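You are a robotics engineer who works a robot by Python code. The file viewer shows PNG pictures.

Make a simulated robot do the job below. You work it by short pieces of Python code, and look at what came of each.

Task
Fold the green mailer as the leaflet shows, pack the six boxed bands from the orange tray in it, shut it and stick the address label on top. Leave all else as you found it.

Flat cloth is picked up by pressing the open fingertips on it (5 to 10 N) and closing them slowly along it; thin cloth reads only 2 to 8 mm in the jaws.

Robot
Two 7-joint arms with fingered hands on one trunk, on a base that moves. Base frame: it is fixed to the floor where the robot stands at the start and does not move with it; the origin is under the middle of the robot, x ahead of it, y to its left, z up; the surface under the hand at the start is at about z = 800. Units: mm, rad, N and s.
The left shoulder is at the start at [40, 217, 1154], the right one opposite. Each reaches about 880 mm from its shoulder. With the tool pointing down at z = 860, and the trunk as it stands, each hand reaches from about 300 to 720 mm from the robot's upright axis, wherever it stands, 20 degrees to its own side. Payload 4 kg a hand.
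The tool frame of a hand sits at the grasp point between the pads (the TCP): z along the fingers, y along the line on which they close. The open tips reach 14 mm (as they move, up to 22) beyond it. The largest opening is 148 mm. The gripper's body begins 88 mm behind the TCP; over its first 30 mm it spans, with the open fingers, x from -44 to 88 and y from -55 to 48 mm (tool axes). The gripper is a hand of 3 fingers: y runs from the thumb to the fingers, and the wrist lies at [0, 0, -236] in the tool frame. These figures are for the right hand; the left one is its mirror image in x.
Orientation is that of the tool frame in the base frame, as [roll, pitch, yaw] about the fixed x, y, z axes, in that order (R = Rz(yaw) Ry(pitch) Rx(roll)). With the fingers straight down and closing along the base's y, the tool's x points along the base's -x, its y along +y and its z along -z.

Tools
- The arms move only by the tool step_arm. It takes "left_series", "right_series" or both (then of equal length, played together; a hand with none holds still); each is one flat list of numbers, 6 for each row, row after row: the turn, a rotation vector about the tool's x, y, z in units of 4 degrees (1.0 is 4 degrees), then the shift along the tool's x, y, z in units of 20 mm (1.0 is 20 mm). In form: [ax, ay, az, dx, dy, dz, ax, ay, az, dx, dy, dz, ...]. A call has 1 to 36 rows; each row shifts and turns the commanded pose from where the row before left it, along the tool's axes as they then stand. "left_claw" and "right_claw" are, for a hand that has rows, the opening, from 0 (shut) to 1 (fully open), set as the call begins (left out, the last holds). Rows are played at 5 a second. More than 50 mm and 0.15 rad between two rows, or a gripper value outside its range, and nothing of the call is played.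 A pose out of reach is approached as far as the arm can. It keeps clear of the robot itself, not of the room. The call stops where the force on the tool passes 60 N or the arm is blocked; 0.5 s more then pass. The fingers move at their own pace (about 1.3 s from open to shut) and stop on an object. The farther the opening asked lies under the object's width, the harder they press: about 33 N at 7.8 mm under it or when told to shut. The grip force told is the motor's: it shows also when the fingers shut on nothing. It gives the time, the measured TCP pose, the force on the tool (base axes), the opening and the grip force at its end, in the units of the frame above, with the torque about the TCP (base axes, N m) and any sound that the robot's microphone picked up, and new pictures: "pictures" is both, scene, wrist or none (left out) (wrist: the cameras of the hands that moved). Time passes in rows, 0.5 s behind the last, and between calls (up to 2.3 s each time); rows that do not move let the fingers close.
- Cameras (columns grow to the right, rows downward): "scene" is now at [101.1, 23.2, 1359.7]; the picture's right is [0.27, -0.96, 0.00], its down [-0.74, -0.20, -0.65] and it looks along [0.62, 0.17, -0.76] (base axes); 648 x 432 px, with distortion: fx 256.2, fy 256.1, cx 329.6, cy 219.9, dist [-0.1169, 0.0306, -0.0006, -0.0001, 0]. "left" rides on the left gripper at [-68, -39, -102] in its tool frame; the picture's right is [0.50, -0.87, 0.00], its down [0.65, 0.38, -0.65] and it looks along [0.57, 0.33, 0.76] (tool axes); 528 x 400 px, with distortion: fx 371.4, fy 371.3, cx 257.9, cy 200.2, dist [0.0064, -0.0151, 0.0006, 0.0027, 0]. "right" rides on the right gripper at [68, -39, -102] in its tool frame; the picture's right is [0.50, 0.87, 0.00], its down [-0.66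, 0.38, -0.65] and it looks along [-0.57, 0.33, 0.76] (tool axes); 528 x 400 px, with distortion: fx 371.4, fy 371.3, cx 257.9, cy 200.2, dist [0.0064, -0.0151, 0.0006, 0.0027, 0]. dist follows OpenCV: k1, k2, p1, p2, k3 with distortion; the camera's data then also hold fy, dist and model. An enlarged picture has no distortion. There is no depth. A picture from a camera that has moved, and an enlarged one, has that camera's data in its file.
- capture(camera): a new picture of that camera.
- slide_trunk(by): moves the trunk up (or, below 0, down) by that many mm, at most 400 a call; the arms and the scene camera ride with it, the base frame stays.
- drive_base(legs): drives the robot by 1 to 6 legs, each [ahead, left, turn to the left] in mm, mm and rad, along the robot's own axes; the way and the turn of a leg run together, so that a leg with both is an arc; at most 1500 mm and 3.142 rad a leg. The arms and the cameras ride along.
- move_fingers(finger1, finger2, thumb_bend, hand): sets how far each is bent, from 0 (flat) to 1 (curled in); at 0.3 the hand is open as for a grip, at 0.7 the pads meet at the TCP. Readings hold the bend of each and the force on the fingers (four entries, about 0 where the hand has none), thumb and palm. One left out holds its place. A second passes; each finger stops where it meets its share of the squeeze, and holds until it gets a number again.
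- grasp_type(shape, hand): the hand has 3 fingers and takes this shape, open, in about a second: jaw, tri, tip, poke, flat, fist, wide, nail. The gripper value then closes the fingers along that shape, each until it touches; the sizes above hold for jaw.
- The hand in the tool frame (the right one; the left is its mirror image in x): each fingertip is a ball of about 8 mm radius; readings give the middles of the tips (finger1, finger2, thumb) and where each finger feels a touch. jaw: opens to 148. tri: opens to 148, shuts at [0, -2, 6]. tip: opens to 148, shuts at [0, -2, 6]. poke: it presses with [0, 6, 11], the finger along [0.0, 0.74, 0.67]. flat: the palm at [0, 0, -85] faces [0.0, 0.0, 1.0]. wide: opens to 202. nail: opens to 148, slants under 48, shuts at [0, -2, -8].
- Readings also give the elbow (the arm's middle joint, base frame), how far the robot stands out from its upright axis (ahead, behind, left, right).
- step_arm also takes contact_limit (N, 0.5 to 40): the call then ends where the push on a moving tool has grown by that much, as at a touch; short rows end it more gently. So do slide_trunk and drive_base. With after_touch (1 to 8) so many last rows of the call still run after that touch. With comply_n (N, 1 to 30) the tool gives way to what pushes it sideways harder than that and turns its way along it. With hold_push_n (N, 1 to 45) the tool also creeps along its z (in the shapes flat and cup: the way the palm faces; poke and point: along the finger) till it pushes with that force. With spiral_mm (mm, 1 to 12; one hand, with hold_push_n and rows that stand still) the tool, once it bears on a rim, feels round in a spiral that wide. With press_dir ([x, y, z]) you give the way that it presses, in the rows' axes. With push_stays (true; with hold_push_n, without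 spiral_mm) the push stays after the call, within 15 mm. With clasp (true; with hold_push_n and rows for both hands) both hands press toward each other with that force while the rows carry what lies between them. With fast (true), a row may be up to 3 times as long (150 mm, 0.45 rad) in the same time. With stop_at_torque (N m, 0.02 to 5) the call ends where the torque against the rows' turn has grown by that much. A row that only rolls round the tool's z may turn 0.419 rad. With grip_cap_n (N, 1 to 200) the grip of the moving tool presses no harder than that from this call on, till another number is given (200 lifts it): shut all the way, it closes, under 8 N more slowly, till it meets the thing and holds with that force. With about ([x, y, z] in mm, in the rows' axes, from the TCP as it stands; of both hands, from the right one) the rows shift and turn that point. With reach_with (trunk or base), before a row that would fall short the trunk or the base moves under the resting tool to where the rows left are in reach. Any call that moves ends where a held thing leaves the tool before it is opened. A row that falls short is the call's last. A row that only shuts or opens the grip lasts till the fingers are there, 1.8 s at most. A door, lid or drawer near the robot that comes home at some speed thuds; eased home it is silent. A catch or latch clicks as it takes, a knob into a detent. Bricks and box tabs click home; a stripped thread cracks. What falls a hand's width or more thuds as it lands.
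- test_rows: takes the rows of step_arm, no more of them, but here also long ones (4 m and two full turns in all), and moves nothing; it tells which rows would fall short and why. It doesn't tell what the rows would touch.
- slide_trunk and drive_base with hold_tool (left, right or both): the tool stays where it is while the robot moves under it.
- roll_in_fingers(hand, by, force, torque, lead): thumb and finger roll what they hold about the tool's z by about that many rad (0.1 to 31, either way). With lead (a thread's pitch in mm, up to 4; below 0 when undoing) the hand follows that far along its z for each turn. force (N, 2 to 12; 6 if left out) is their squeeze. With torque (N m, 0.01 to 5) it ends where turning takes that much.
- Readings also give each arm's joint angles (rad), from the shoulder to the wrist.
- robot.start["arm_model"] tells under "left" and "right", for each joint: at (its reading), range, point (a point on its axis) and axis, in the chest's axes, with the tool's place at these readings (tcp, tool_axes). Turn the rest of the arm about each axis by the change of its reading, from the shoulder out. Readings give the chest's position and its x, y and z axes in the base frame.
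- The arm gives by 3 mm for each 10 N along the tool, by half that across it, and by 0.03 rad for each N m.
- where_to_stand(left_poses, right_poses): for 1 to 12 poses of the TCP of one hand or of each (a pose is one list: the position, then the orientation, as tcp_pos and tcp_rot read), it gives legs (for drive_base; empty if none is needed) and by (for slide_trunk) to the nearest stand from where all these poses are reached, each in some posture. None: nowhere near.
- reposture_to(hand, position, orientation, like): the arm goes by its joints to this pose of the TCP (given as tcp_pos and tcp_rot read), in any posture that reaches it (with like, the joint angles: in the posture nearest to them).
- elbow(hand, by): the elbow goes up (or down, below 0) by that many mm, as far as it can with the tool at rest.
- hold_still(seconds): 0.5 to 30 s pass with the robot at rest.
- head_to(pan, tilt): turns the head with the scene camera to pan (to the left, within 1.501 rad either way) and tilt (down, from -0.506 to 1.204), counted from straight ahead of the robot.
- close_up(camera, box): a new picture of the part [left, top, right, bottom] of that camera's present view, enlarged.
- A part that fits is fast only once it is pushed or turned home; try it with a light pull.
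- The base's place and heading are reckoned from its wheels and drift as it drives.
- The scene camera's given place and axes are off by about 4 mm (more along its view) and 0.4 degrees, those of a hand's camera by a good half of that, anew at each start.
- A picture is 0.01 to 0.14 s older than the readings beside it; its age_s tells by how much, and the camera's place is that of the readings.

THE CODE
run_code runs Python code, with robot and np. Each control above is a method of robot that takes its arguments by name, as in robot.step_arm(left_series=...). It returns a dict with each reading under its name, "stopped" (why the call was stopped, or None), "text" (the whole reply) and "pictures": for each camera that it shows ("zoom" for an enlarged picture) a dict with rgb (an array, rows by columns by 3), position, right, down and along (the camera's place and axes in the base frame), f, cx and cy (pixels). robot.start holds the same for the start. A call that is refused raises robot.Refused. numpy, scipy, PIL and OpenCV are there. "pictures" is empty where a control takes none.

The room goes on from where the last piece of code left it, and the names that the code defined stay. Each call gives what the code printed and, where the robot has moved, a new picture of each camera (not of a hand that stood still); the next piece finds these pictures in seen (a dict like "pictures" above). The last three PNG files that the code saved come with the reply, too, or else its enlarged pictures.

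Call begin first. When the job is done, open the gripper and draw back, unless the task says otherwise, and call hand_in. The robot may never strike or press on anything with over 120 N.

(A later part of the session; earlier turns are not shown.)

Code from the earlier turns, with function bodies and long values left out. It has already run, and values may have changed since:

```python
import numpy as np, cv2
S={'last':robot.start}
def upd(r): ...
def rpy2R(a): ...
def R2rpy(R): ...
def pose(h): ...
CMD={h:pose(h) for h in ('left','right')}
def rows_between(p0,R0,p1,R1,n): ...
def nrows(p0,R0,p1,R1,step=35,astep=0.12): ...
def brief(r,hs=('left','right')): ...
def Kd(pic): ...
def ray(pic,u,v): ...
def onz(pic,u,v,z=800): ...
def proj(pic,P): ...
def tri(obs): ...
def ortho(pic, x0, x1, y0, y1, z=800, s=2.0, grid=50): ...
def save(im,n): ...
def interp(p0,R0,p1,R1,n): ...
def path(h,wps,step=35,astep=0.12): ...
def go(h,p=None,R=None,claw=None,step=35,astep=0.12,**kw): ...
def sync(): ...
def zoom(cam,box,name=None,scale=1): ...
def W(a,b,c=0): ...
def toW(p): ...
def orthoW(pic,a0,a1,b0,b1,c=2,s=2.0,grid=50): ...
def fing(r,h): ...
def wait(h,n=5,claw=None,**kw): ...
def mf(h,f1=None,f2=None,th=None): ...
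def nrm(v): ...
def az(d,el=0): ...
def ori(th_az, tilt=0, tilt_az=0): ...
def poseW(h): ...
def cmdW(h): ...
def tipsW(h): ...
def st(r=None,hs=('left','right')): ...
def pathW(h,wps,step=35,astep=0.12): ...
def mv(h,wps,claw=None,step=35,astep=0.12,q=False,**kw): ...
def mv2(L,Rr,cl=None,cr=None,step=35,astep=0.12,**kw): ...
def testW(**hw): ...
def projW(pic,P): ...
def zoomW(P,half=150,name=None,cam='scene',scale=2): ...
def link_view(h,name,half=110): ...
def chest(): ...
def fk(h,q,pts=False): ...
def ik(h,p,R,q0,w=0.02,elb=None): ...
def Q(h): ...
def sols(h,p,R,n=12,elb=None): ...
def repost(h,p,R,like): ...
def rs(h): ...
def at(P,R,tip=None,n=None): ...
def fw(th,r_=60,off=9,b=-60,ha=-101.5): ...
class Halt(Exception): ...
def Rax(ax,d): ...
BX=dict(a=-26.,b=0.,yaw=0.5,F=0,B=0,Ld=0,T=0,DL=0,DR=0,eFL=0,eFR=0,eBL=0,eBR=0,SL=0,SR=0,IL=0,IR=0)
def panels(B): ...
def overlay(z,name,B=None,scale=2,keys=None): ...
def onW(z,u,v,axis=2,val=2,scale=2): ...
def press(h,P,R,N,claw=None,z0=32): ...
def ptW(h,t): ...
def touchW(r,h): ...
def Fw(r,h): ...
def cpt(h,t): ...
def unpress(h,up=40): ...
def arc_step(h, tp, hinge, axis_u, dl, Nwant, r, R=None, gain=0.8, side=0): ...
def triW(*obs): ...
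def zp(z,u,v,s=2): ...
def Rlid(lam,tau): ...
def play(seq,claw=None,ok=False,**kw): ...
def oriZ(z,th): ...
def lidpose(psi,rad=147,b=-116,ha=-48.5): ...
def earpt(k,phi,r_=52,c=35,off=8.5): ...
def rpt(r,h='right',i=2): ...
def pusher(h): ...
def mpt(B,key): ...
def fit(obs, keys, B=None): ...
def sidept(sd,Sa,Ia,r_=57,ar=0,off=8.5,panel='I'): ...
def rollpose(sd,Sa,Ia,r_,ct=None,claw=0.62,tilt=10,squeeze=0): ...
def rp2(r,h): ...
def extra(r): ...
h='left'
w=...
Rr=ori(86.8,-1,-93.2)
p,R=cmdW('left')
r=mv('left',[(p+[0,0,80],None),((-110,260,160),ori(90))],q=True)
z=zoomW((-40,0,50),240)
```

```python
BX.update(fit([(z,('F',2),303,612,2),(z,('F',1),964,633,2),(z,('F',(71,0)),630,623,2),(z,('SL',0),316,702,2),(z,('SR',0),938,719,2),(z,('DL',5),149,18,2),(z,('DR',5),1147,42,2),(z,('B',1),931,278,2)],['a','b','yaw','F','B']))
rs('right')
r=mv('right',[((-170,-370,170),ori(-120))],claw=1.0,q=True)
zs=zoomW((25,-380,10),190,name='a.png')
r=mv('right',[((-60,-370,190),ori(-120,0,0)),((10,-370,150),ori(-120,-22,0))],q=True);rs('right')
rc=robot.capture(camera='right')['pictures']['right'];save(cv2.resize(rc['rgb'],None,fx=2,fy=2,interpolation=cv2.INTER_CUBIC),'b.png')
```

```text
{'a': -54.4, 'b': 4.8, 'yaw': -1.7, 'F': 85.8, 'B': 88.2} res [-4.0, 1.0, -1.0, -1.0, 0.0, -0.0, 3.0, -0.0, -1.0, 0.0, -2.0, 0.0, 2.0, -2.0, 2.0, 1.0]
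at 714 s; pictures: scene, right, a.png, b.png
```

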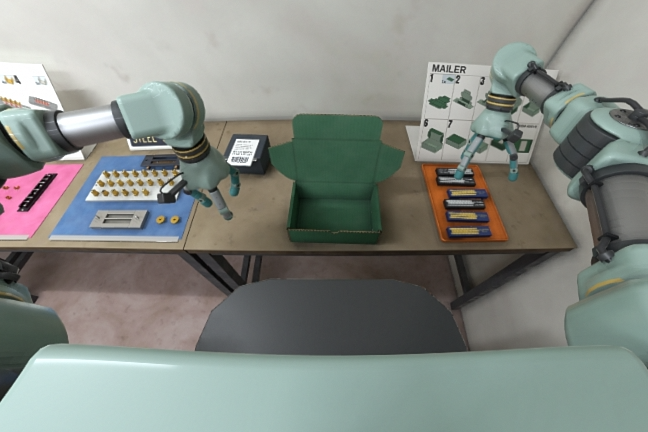

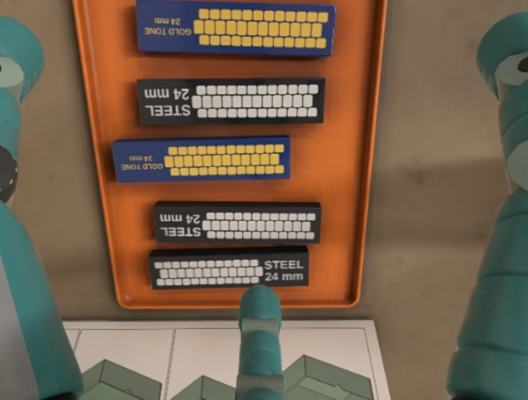

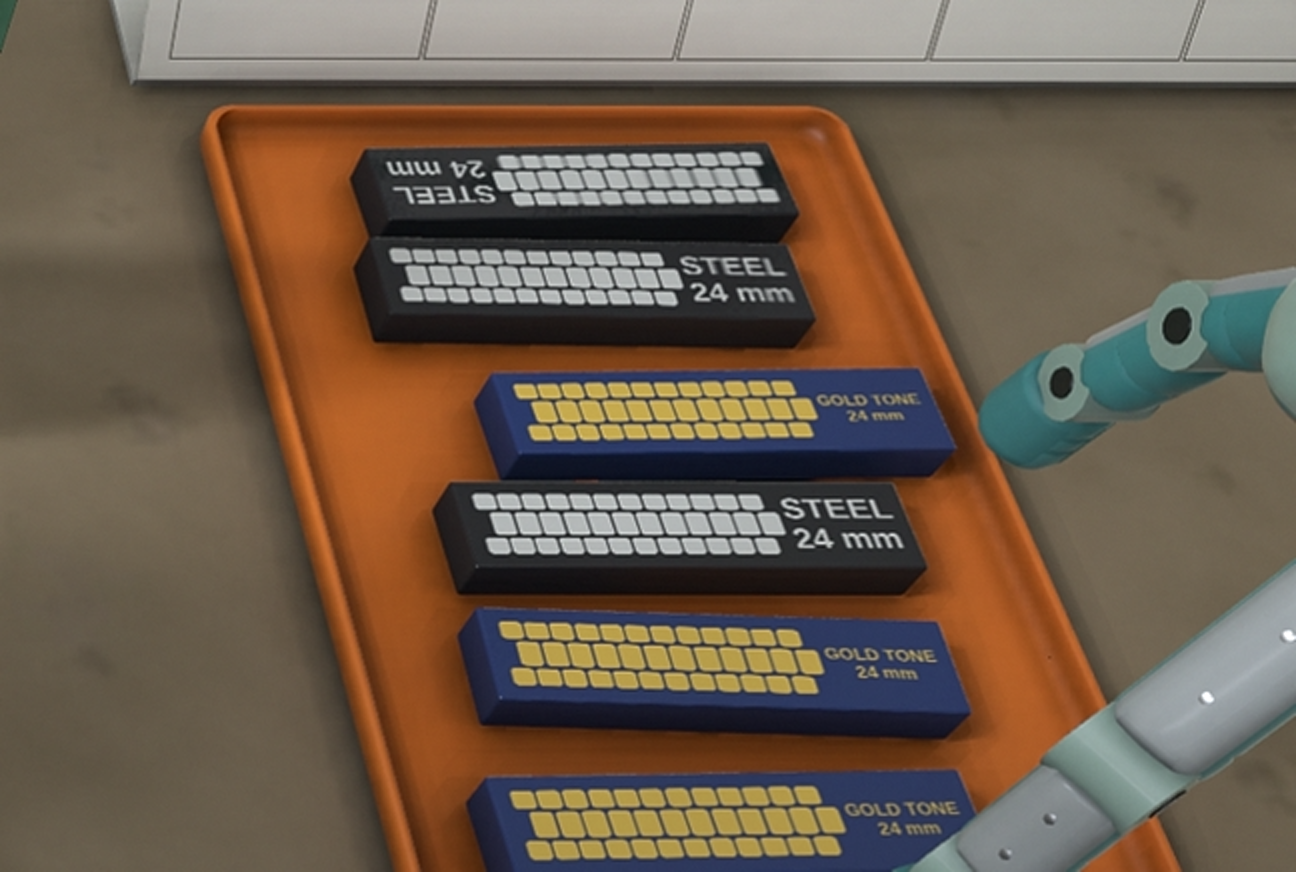

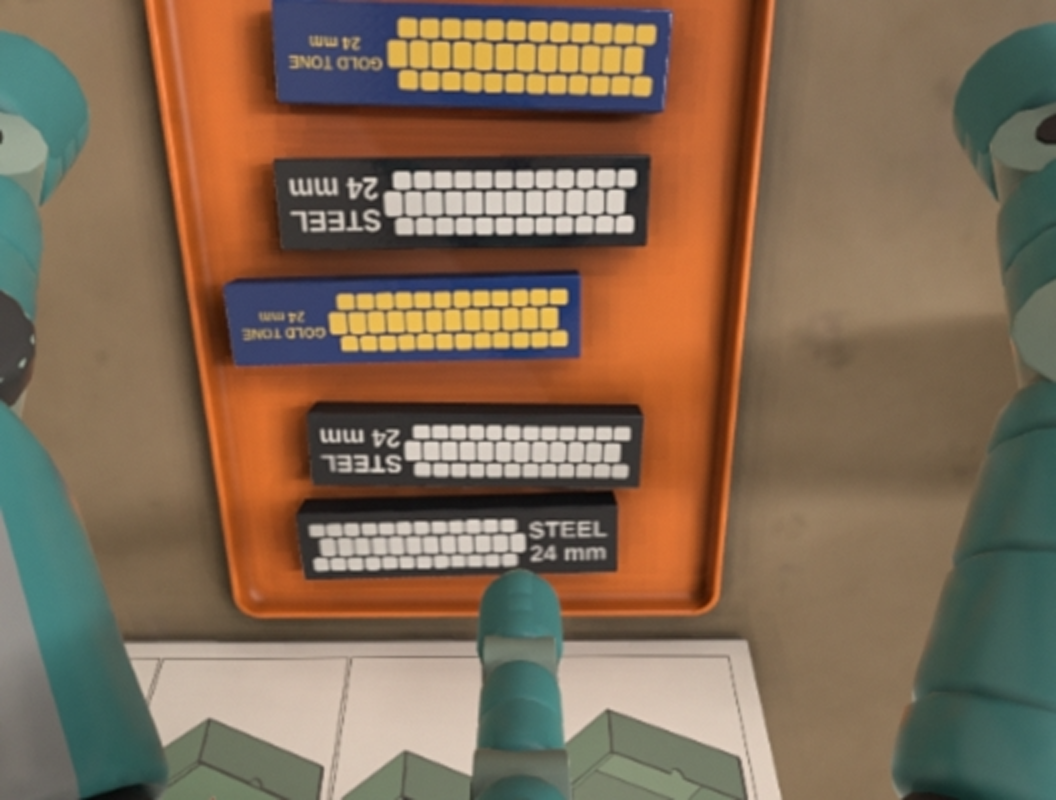

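```python
print(triW(zp(zs,478,608),zp(rc,664,112)))
print(triW(zp(zs,938,622),zp(rc,276,102)))
print(triW(zp(zs,492,374),zp(rc,580,356)))
print(triW(zp(zs,920,368),zp(rc,232,365)))
print(triW(zp(zs,955,449),zp(rc,223,289)))
zs2=zoomW((20,-380,10),220)
save(np.hstack([orthoW(zs2,-160,190,-500,-260,21,2.5,20),orthoW(rc,-160,190,-500,-260,21,2.5,20)]),'o.png')
```

```text
(array([ -35.4, -319.7,   18.8]), [1.1, 1.1])
(array([ -38.3, -444.8,   15.8]), [0.8, 0.8])
(array([  45.5, -344. ,   19.4]), [0.8, 0.8])
(array([  49.9, -469.2,   16.6]), [0.8, 0.8])
(array([  22.5, -470.6,   14.1]), [1.4, 1.4])
at 714 s; pictures: o.png
```

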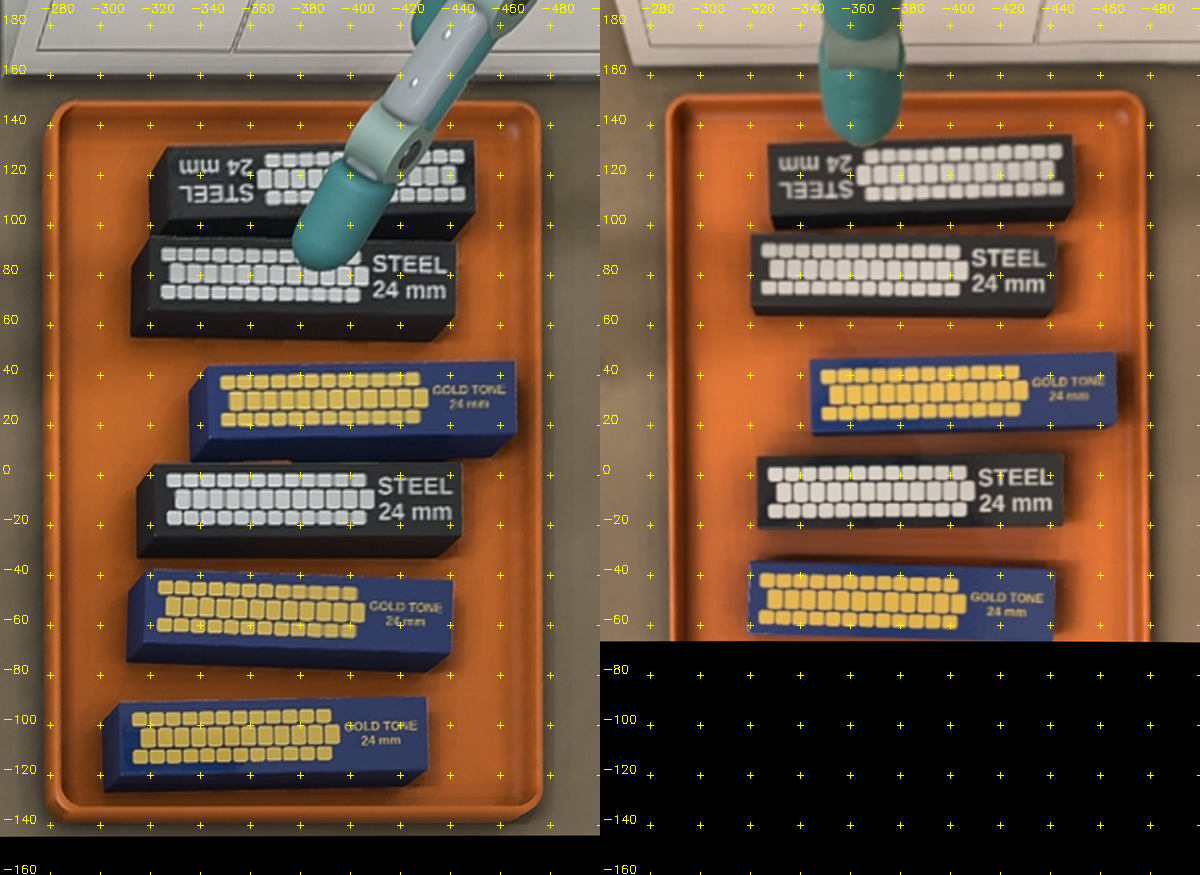

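```python
r=mv('right',[((-60,-370,130),ori(-150))],q=True,claw=0.36)
r=upd(robot.drive_base(legs=[[65,0,0]],hold_tool='both'));rs('right');rs('left')
r=upd(robot.head_to(pan=-0.2,tilt=1.0))
r=mv('right',[((-119,-369,70),ori(181.2)),((-119,-369,40),None)],q=True);rs('right')
r=mv('right',[((-119,-369,28),None,6),((-119,-369,27),None,1)],q=True,contact_limit=1.5)
rp2(r,'right');print(touchW(r,'right'))
rc=robot.capture(camera='right')['pictures']['right']
save(orthoW(rc,-160,20,-470,-280,21,4,20),'o.png')
z=zoomW((-40,0,50),200);overlay(z,'b.png',keys=['F','B','Ld','DL','DR','T','SL','SR'])
```

```text
R tcp [-119.8 -370.2   31.9] z [-0.0, -0.0, -1.0] F [0.5 0.3 0.2] w 52.1 ff [0.2, 0.0, 0.0, 0.0] tips [[-103.3, -340.2, 25.6], [-100.5, -400.7, 26.1], [-153.9, -370.7, 26.0]] err 0.0
STOPPED stopped in row 6 (right hand): the force on the tool changed by as much as was asked; the commanded pose now lies on the row's line, as far along as the tool got
f [-103.3 -340.2   25.6] [-100.5 -400.7   26.1] th [-153.9 -370.7   26. ] F [0.5 0.3 0.2] w 52.1 [0.2 0.  0. ] []
None
at 724 s; pictures: scene, right, o.png, b.png
```

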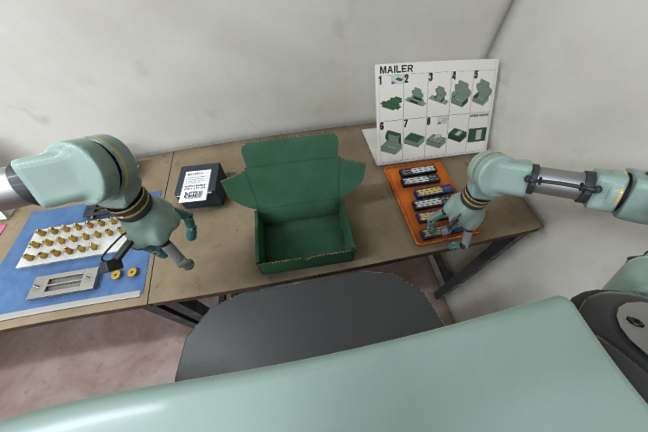

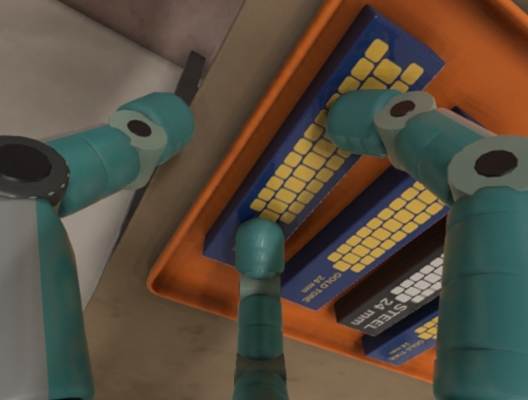

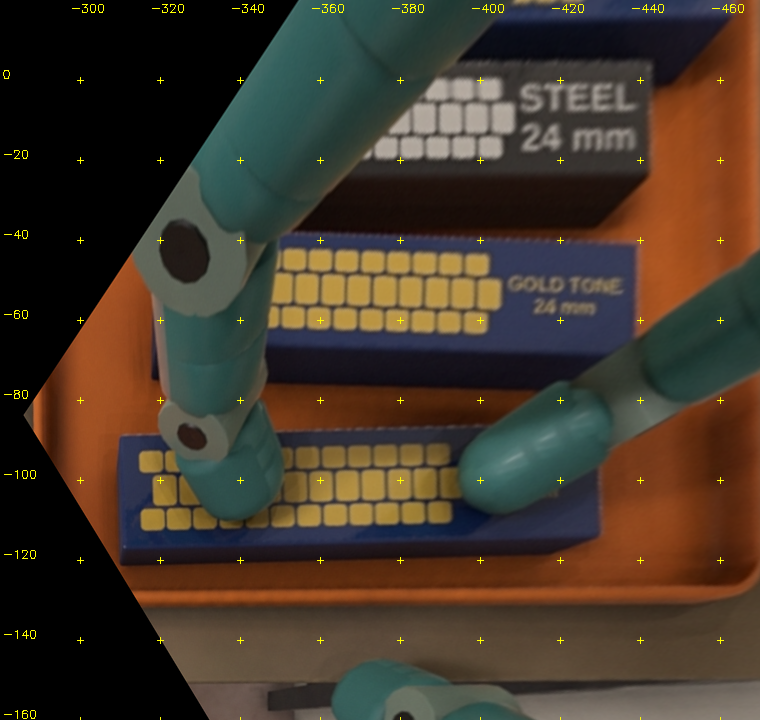

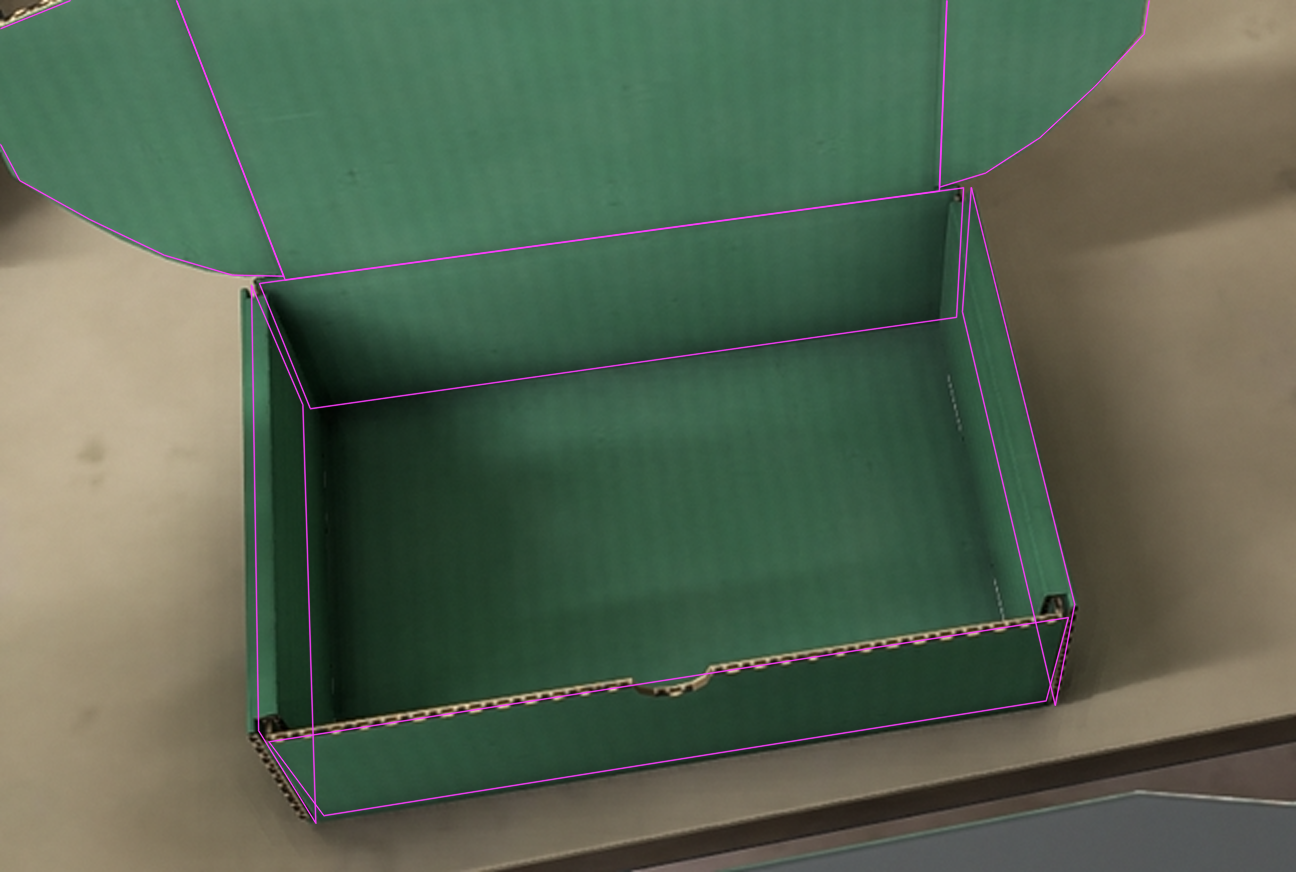

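```python
r=wait('right',4,hold_push_n=2);rp2(r,'right');print(touchW(r,'right'))
CMD['right']=pose('right')
r=mv('right',[((-119,-369,60),None,3),((-70,-340,130),ori(-120,-22,0))],q=True,claw=1.0);rs('right')
rc=robot.capture(camera='right')['pictures']['right']
r=mv('right',[((50,-340,150),ori(-120,-22,0))],q=True);rs('right')
rc2=robot.capture(camera='right')['pictures']['right']
save(np.hstack([orthoW(rc,-160,190,-490,-270,17,2.8,20),orthoW(rc2,-160,190,-490,-270,17,2.8,20)]),'o.png')
```

```text
f [-103.3 -340.1   25.5] [-100.5 -400.6   25.9] th [-153.9 -370.6   25.7] F [-0.2  0.1  2. ] w 52.1 [1.9 1.6 0. ] []
[([29.9, 17.1, 15.2], [-103.4, -339.8, 16.5]), ([-30.2, 17.6, 15.5], [-101.5, -399.8, 16.2]), None]
at 731 s; pictures: scene, right, o.png
```

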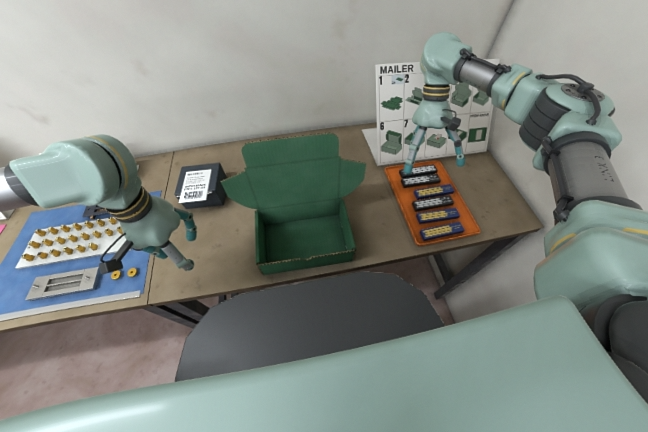

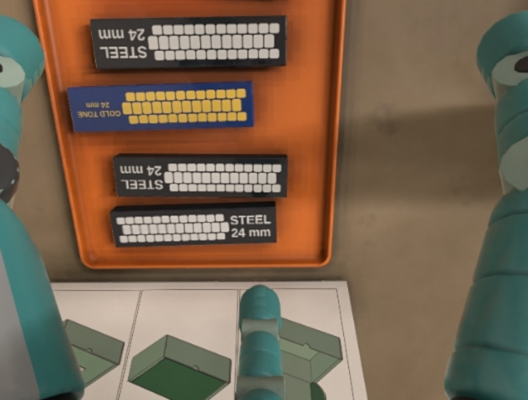

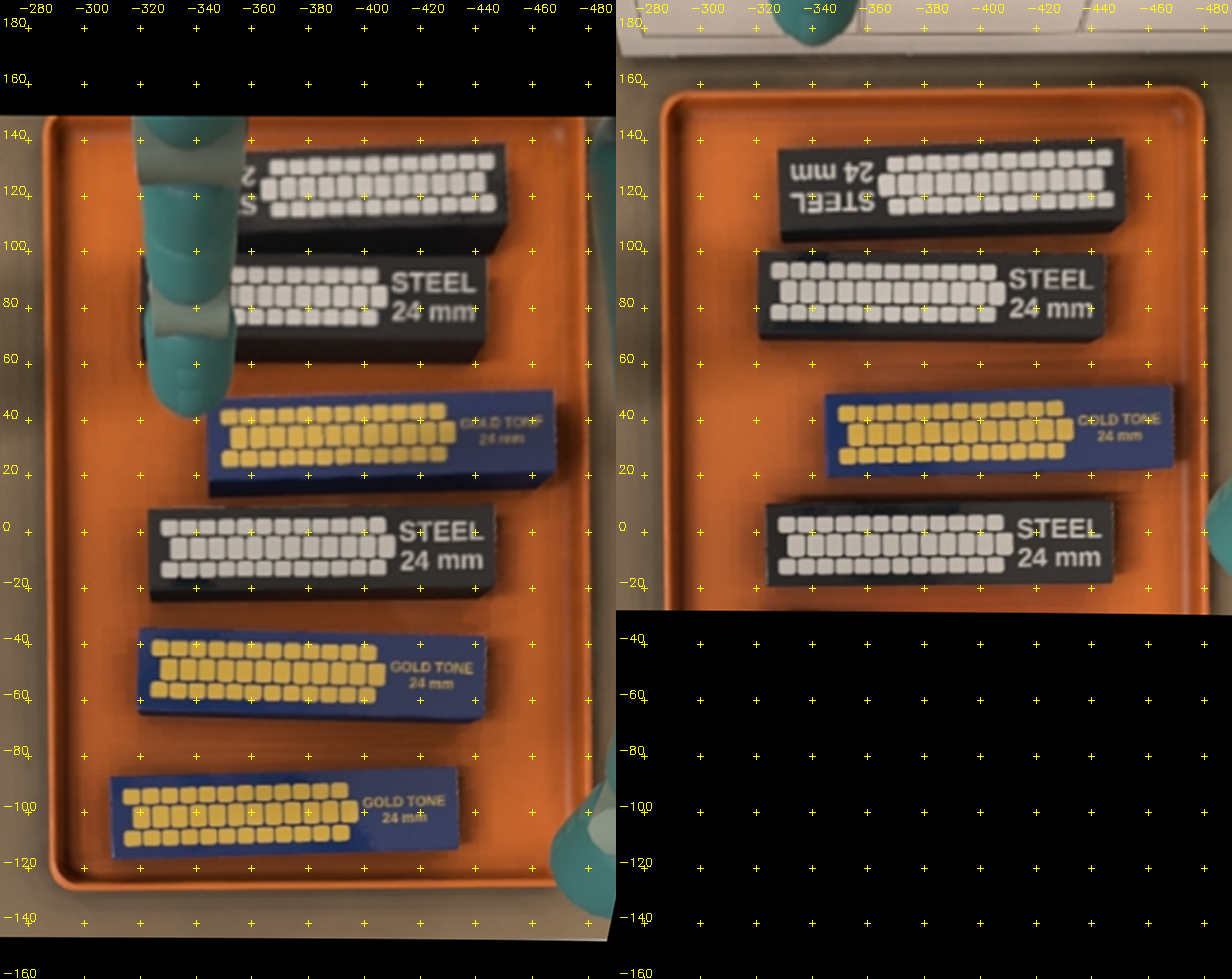

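```python
ITEMS={1:(-100,-371.5,1.5),2:(-50.5,-381.5,-1.4),3:(-5,-385,0.6),4:(35.5,-406.5,1.5),5:(85,-382.5,0),6:(124,-389.5,1.8)}
EP=np.array([0,40,6.])
a_,b_,y_=ITEMS[1];Ri=ori(180+y_)
r=mv('right',[at((a_,b_,100),ori(-150),EP),at((a_,b_,60),Ri,EP)],q=True)
r=mf('right',0.21,0.21,1.0);r=upd(robot.hold_still(seconds=1));fing(r,'right');rs('right')
r=mv('right',[at((a_,b_,25),Ri,EP)],q=True);rs('right')
r=mv('right',[at((a_,b_,11.5),Ri,EP,n=4)],q=True,contact_limit=3);rp2(r,'right')
r=mf('right',0.42,0.42);r=upd(robot.hold_still(seconds=0.6));fing(r,'right');rp2(r,'right');print(touchW(r,'right'),r['right_finger_force'])
z=zoomW((a_,b_,15),130,name='a.png')
```

```text
fingers [0.21, 0.22, 1.0] [[80.5, 45.7, 1.2], [-80.2, 45.8, 0.5], [-0.1, 28.2, -36.6]] 75.4
f [ -95.7 -291.    18.3] [ -92.  -450.8   18.5] th [-111.7 -371.4   56.5] F [-0.1  0.6  1.8] w 75.7 [2.  0.  0.1] []
fingers [0.21, 0.41, 1.0] [[80.8, 43.1, 0.6], [-54.5, 31.6, 6.3], [0.7, 28.0, -40.1]] 76.8
f [ -99.8 -290.8   18.1] [-108.1 -426.3   12.8] th [-113.  -371.1   59. ] F [ 0.1 -2.4  2.9] w 76.8 [ 9.8 10.9  0. ] []
[([77.4, 43.6, 0.8], [-99.2, -294.1, 17.9]), ([-49.3, 32.0, 6.6], [-107.8, -421.1, 12.5]), None] 10.5
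at 741 s; pictures: scene, right, a.png
```

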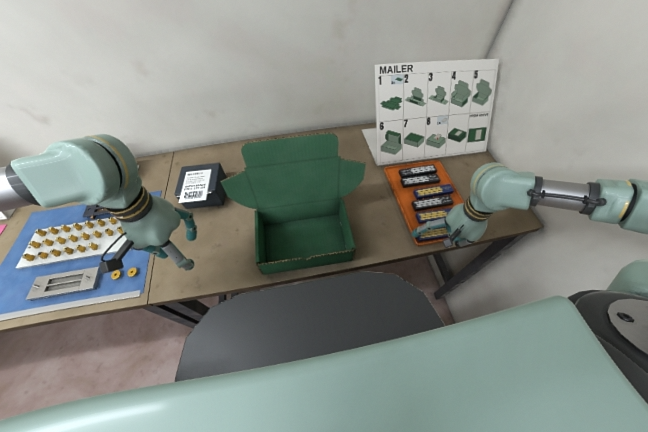

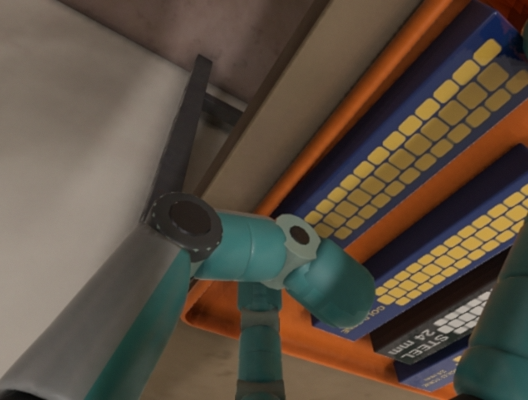

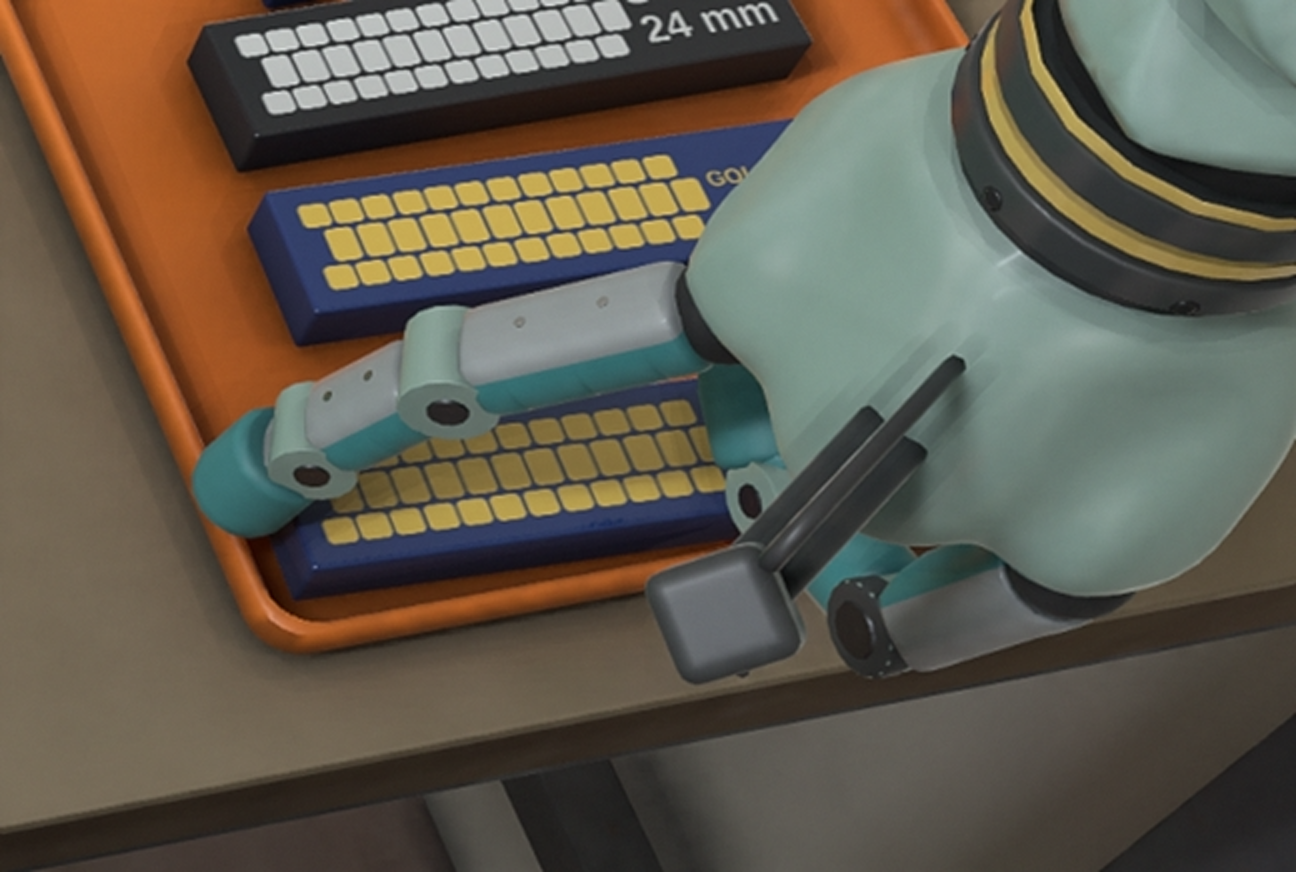

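```python
r=mf('right',0.2,0.15);fing(r,'right')
CMD['right']=pose('right');p,R=cmdW('right')
r=mv('right',[(p+[0,0,45],None,3)],q=True)
def endprep(c=0.0):
    r=upd(robot.grasp_type(shape='jaw',hand='right'));r=upd(robot.hold_still(seconds=0.8))
    r=mf('right',None,None,1.0);r=upd(robot.hold_still(seconds=0.7));fing(r,'right')
endprep();rs('right')
F1=np.array([71,41,6.])
rc=robot.capture(camera='right')['pictures']['right']
r=mv('right',[at((-101,-288,30),Ri,F1),at((-101,-288,19.5),Ri,F1,n=3)],q=True);rp2(r,'right')
r=mv('right',[at((-101,-296,18),Ri,F1,n=2),at((-100.6,-304,13),Ri,F1,n=2),at((-100.3,-315,12),Ri,F1,n=3),(None,None,1)],q=True,contact_limit=5);rp2(r,'right')
r=mv('right',[at((-100.3,-310,14),Ri,F1,n=1),at((-100.3,-310,60),Ri,F1,n=2)],q=True);rs('right')
rc=robot.capture(camera='right')['pictures']['right']
z=zoomW((-60,-380,15),150)
save(np.hstack([orthoW(rc,-160,20,-490,-270,16.5,2.8,20),orthoW(z,-160,20,-490,-270,16.5,2.8,20)]),'o.png')
```

```text
fingers [0.21, 0.16, 0.99] [[81.2, 44.7, -0.7], [-83.8, 48.9, -2.2], [0.3, 29.3, -38.6]] 76.3
fingers [0.3, 0.3, 1.0] [[70.8, 41.0, 6.4], [-71.2, 40.7, 5.9], [0.5, 27.3, -41.4]] 71.3
f [ -99.8 -289.    19.4] [ -96.2 -431.    20. ] th [-111.2 -360.    65. ] F [-0.7 -0.8  0.2] w 70.1 [0.4 0.1 0.1] []
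f [ -99.7 -314.7   11.7] [ -95.6 -457.7   10.9] th [-110.7 -386.7   58.2] F [-0.3  0.3  0.2] w 72.6 [0.5 0.1 0. ] []
at 753 s; pictures: scene, right, o.png
```

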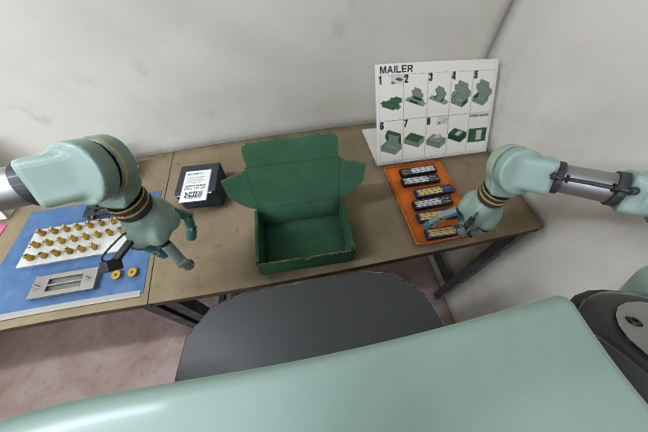

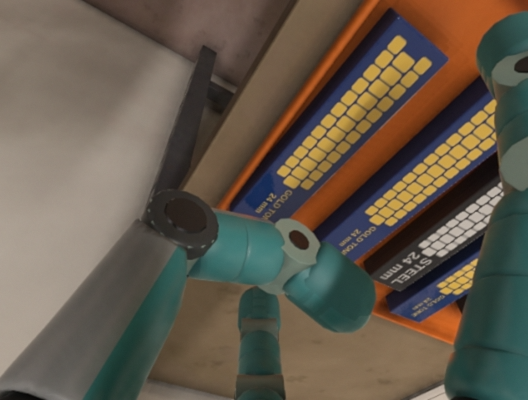

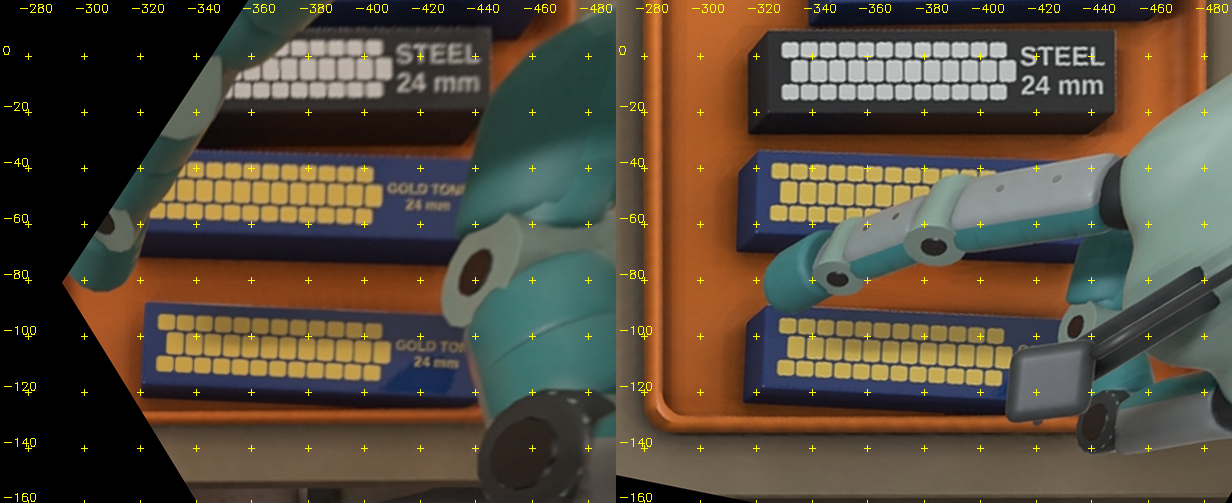

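```python
ITEMS[1]=(-105.5,-384,-2.5)
def pick(i,c=11.5):
    a_,b_,y_=ITEMS[i];Ri=ori(180+y_)
    r=mv('right',[at((a_,b_,45),Ri,EP)],q=True)
    r=mf('right',0.25,0.25);rs('right')
    r=mv('right',[at((a_,b_,26),Ri,EP,n=2),at((a_,b_,c),Ri,EP,n=4),(None,None,1)],q=True,contact_limit=3);rp2(r,'right')
    if r['stopped'] or max(r['right_finger forces'][:2])>0.6: raise Halt('touch on descent')
    r=mf('right',0.42,0.42);r=upd(robot.hold_still(seconds=0.5));rp2(r,'right');print(r['right_fingertips'][:2],r.get('right_touch'))
    S['holding']=True
    r=mv('right',[at((a_,b_,c+25),Ri,EP,n=4),(None,None,3)],q=True);rp2(r,'right');print(r['right_fingertips'][:2],r.get('right_touch'))
    return r
r=pick(1)
z=zoomW((-105,-384,30),130,name='a.png')
```

```text
f [ -99.  -310.1   13.9] [-106.4 -461.4   14.6] th [-118.5 -385.1   59.8] F [ 0.3  0.1 -0.1] w 74.9 [0.  0.  0.1] []
f [-109.1 -316.6   12.3] [-112.6 -451.9   12.5] th [-118.2 -385.    59.7] F [ 2.2 -0.   0.1] w 67.9 [12.9 12.9  0.1] []
[[68.3, 34.7, 5.2], [-67.1, 37.1, 5.0]] [[62.1, 34.6, 3.4], [-63.3, 37.0, 3.4], None]
f [-107. -317.   36.] [-113.3 -452.6   36.4] th [-116.6 -385.4   83.4] F [ 0.1 -0.1 -0.6] w 67.9 [12.7 12.6  0.1] []
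[[68.3, 34.7, 5.2], [-67.4, 35.0, 4.8]] [[62.1, 35.1, 2.4], [-62.5, 35.1, 2.9], None]
at 761 s; pictures: scene, right, a.png
```

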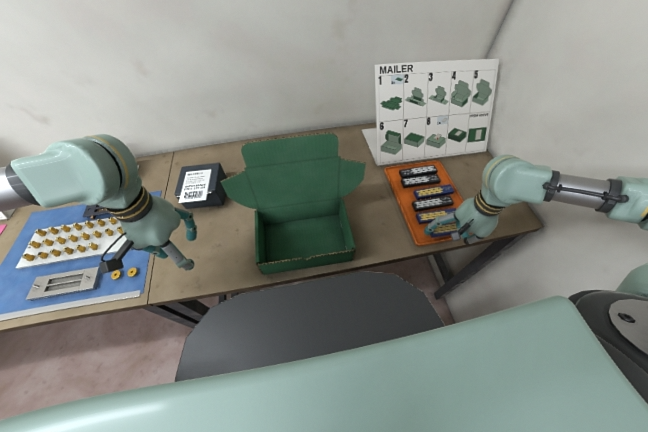

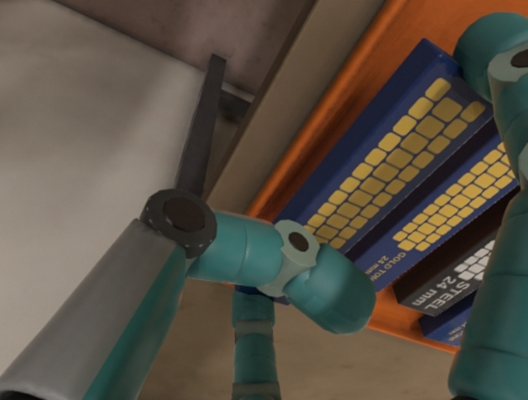

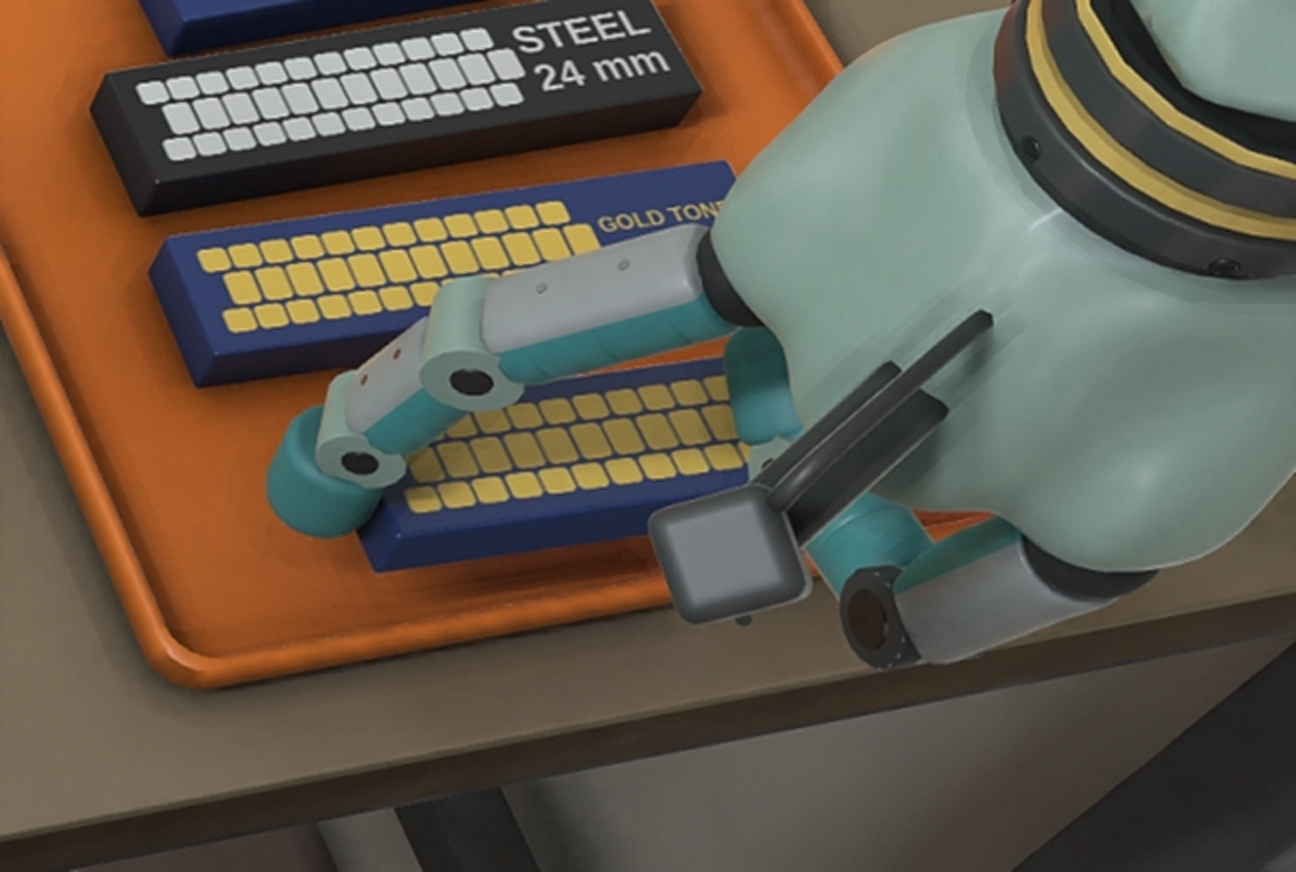

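```python
def bx(ar,br,c): 
    v=Rax([0,0,1],BX['yaw'])@np.array([ar,br,0.]);return np.array([BX['a']+v[0],BX['b']+v[1],c])
def inhand(name='o.png',ztop=0.5):
    rc=robot.capture(camera='right')['pictures']['right'];p,R=pose('right')
    q=dict(rc);M=np.c_[R[:,1],R[:,0],-R[:,2]]
    q['position']=(np.array(rc['position'])-p)@M
    for k in ('right','down','along'): q[k]=np.array(rc[k])@M
    im=ortho(q,-10,80,-90,90,-ztop,5,10);save(im,name);return im
def carry():
    p,R=cmdW('right');Rb=ori(180+BX['yaw'])
    r=mv('right',[([p[0],p[1],115],None),at(bx(0,-250,112),Rb,EP),at(bx(10,0,112),Rb,EP),(None,None,2)],q=True,step=28);rp2(r,'right');print(r['right_fingertips'][:2],r.get('right_touch'))
    return r
r=carry()
inhand()
z=zoomW((-50,0,60),170);overlay(z,'b.png',keys=['F','B','Ld','SL','SR'])
```

```text
f [-46.4  71.8 114.4] [-50.3 -63.8 115.5] th [-55.    3.5 162.1] F [ 0.   0.2 -1. ] w 67.9 [12.8 12.7  0. ] []
[[68.3, 34.7, 5.2], [-67.4, 35.0, 4.8]] [[62.1, 35.1, 3.1], [-63.0, 35.1, 2.9], None]
at 766 s; pictures: scene, right, o.png, b.png
```

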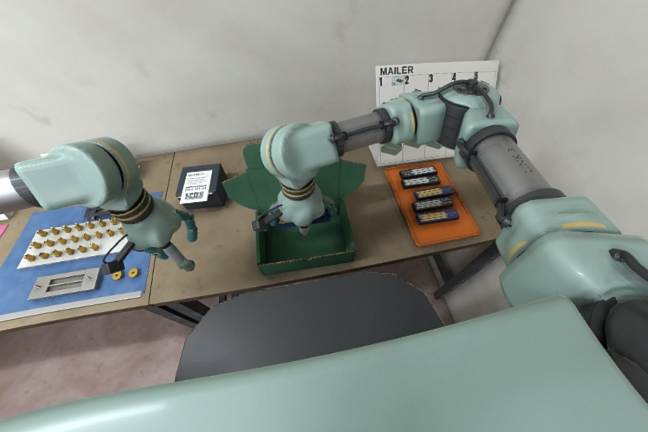

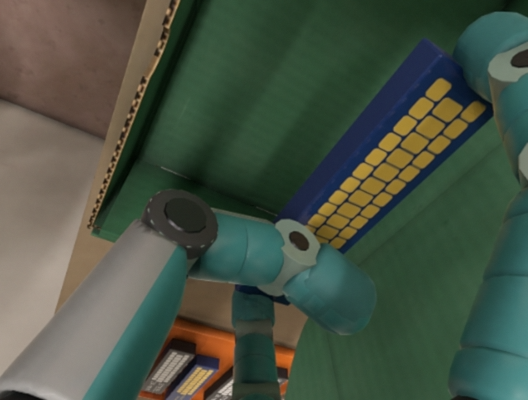

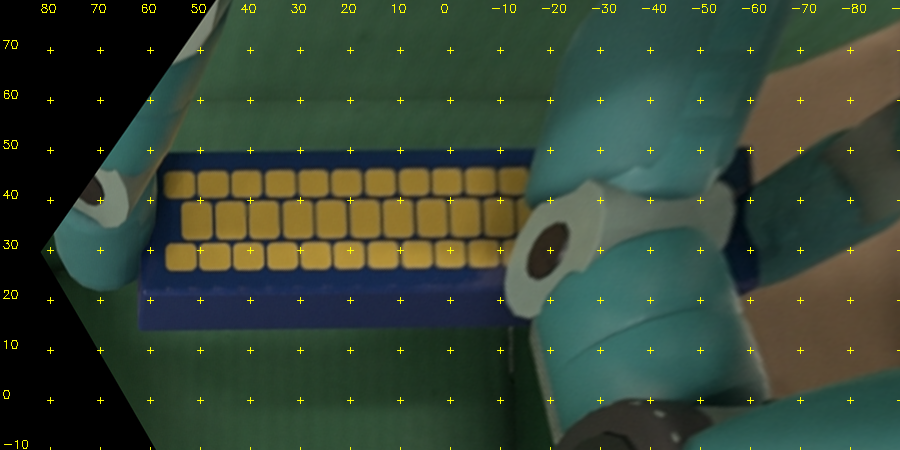

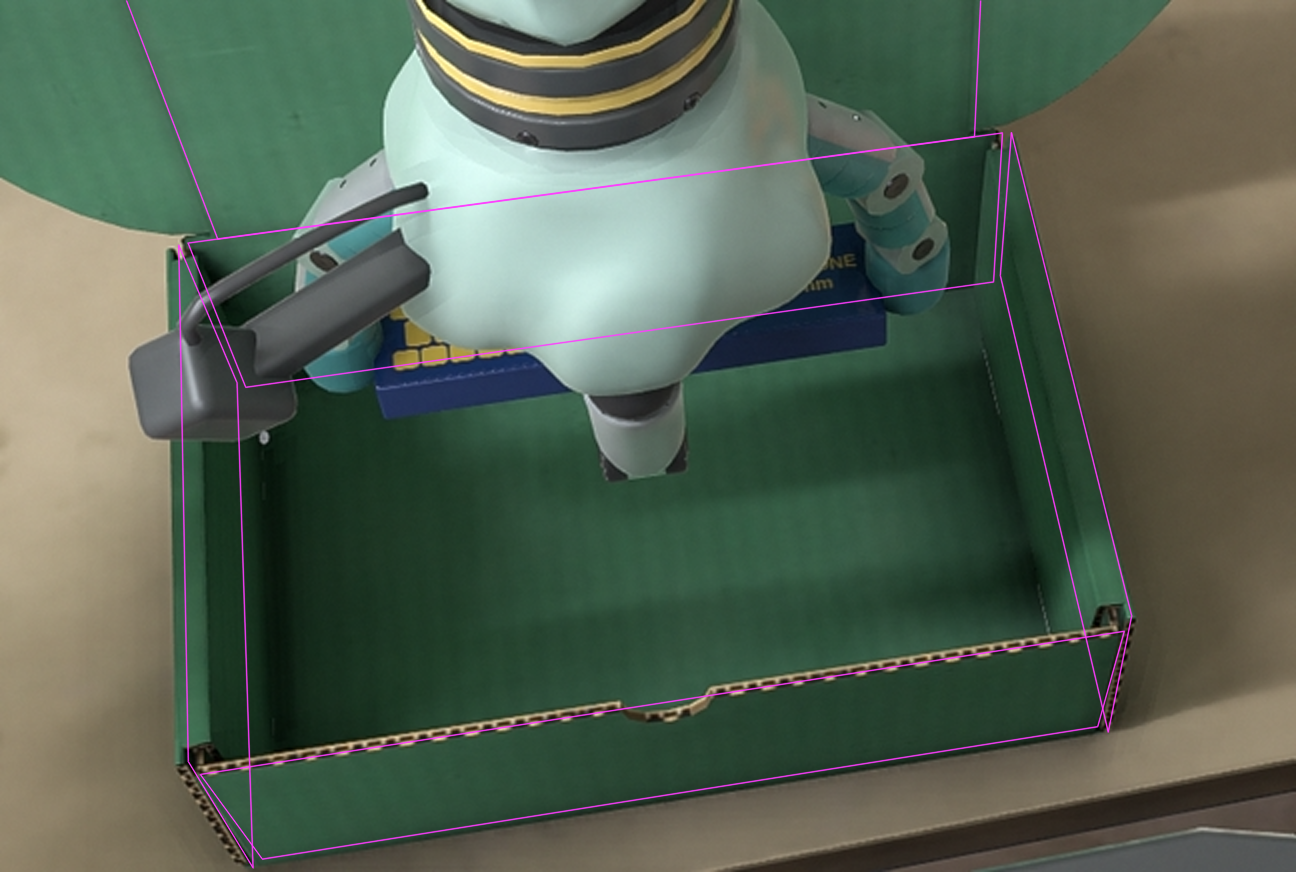

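```python
z=robot.capture(camera='scene')['pictures']['scene'];save(cv2.resize(z['rgb'],None,fx=2,fy=2,interpolation=cv2.INTER_CUBIC),'s.png')
z=robot.capture(camera='right')['pictures']['right'];overlay(z,'r.png')
```

```text
at 766 s; pictures: s.png, r.png
```

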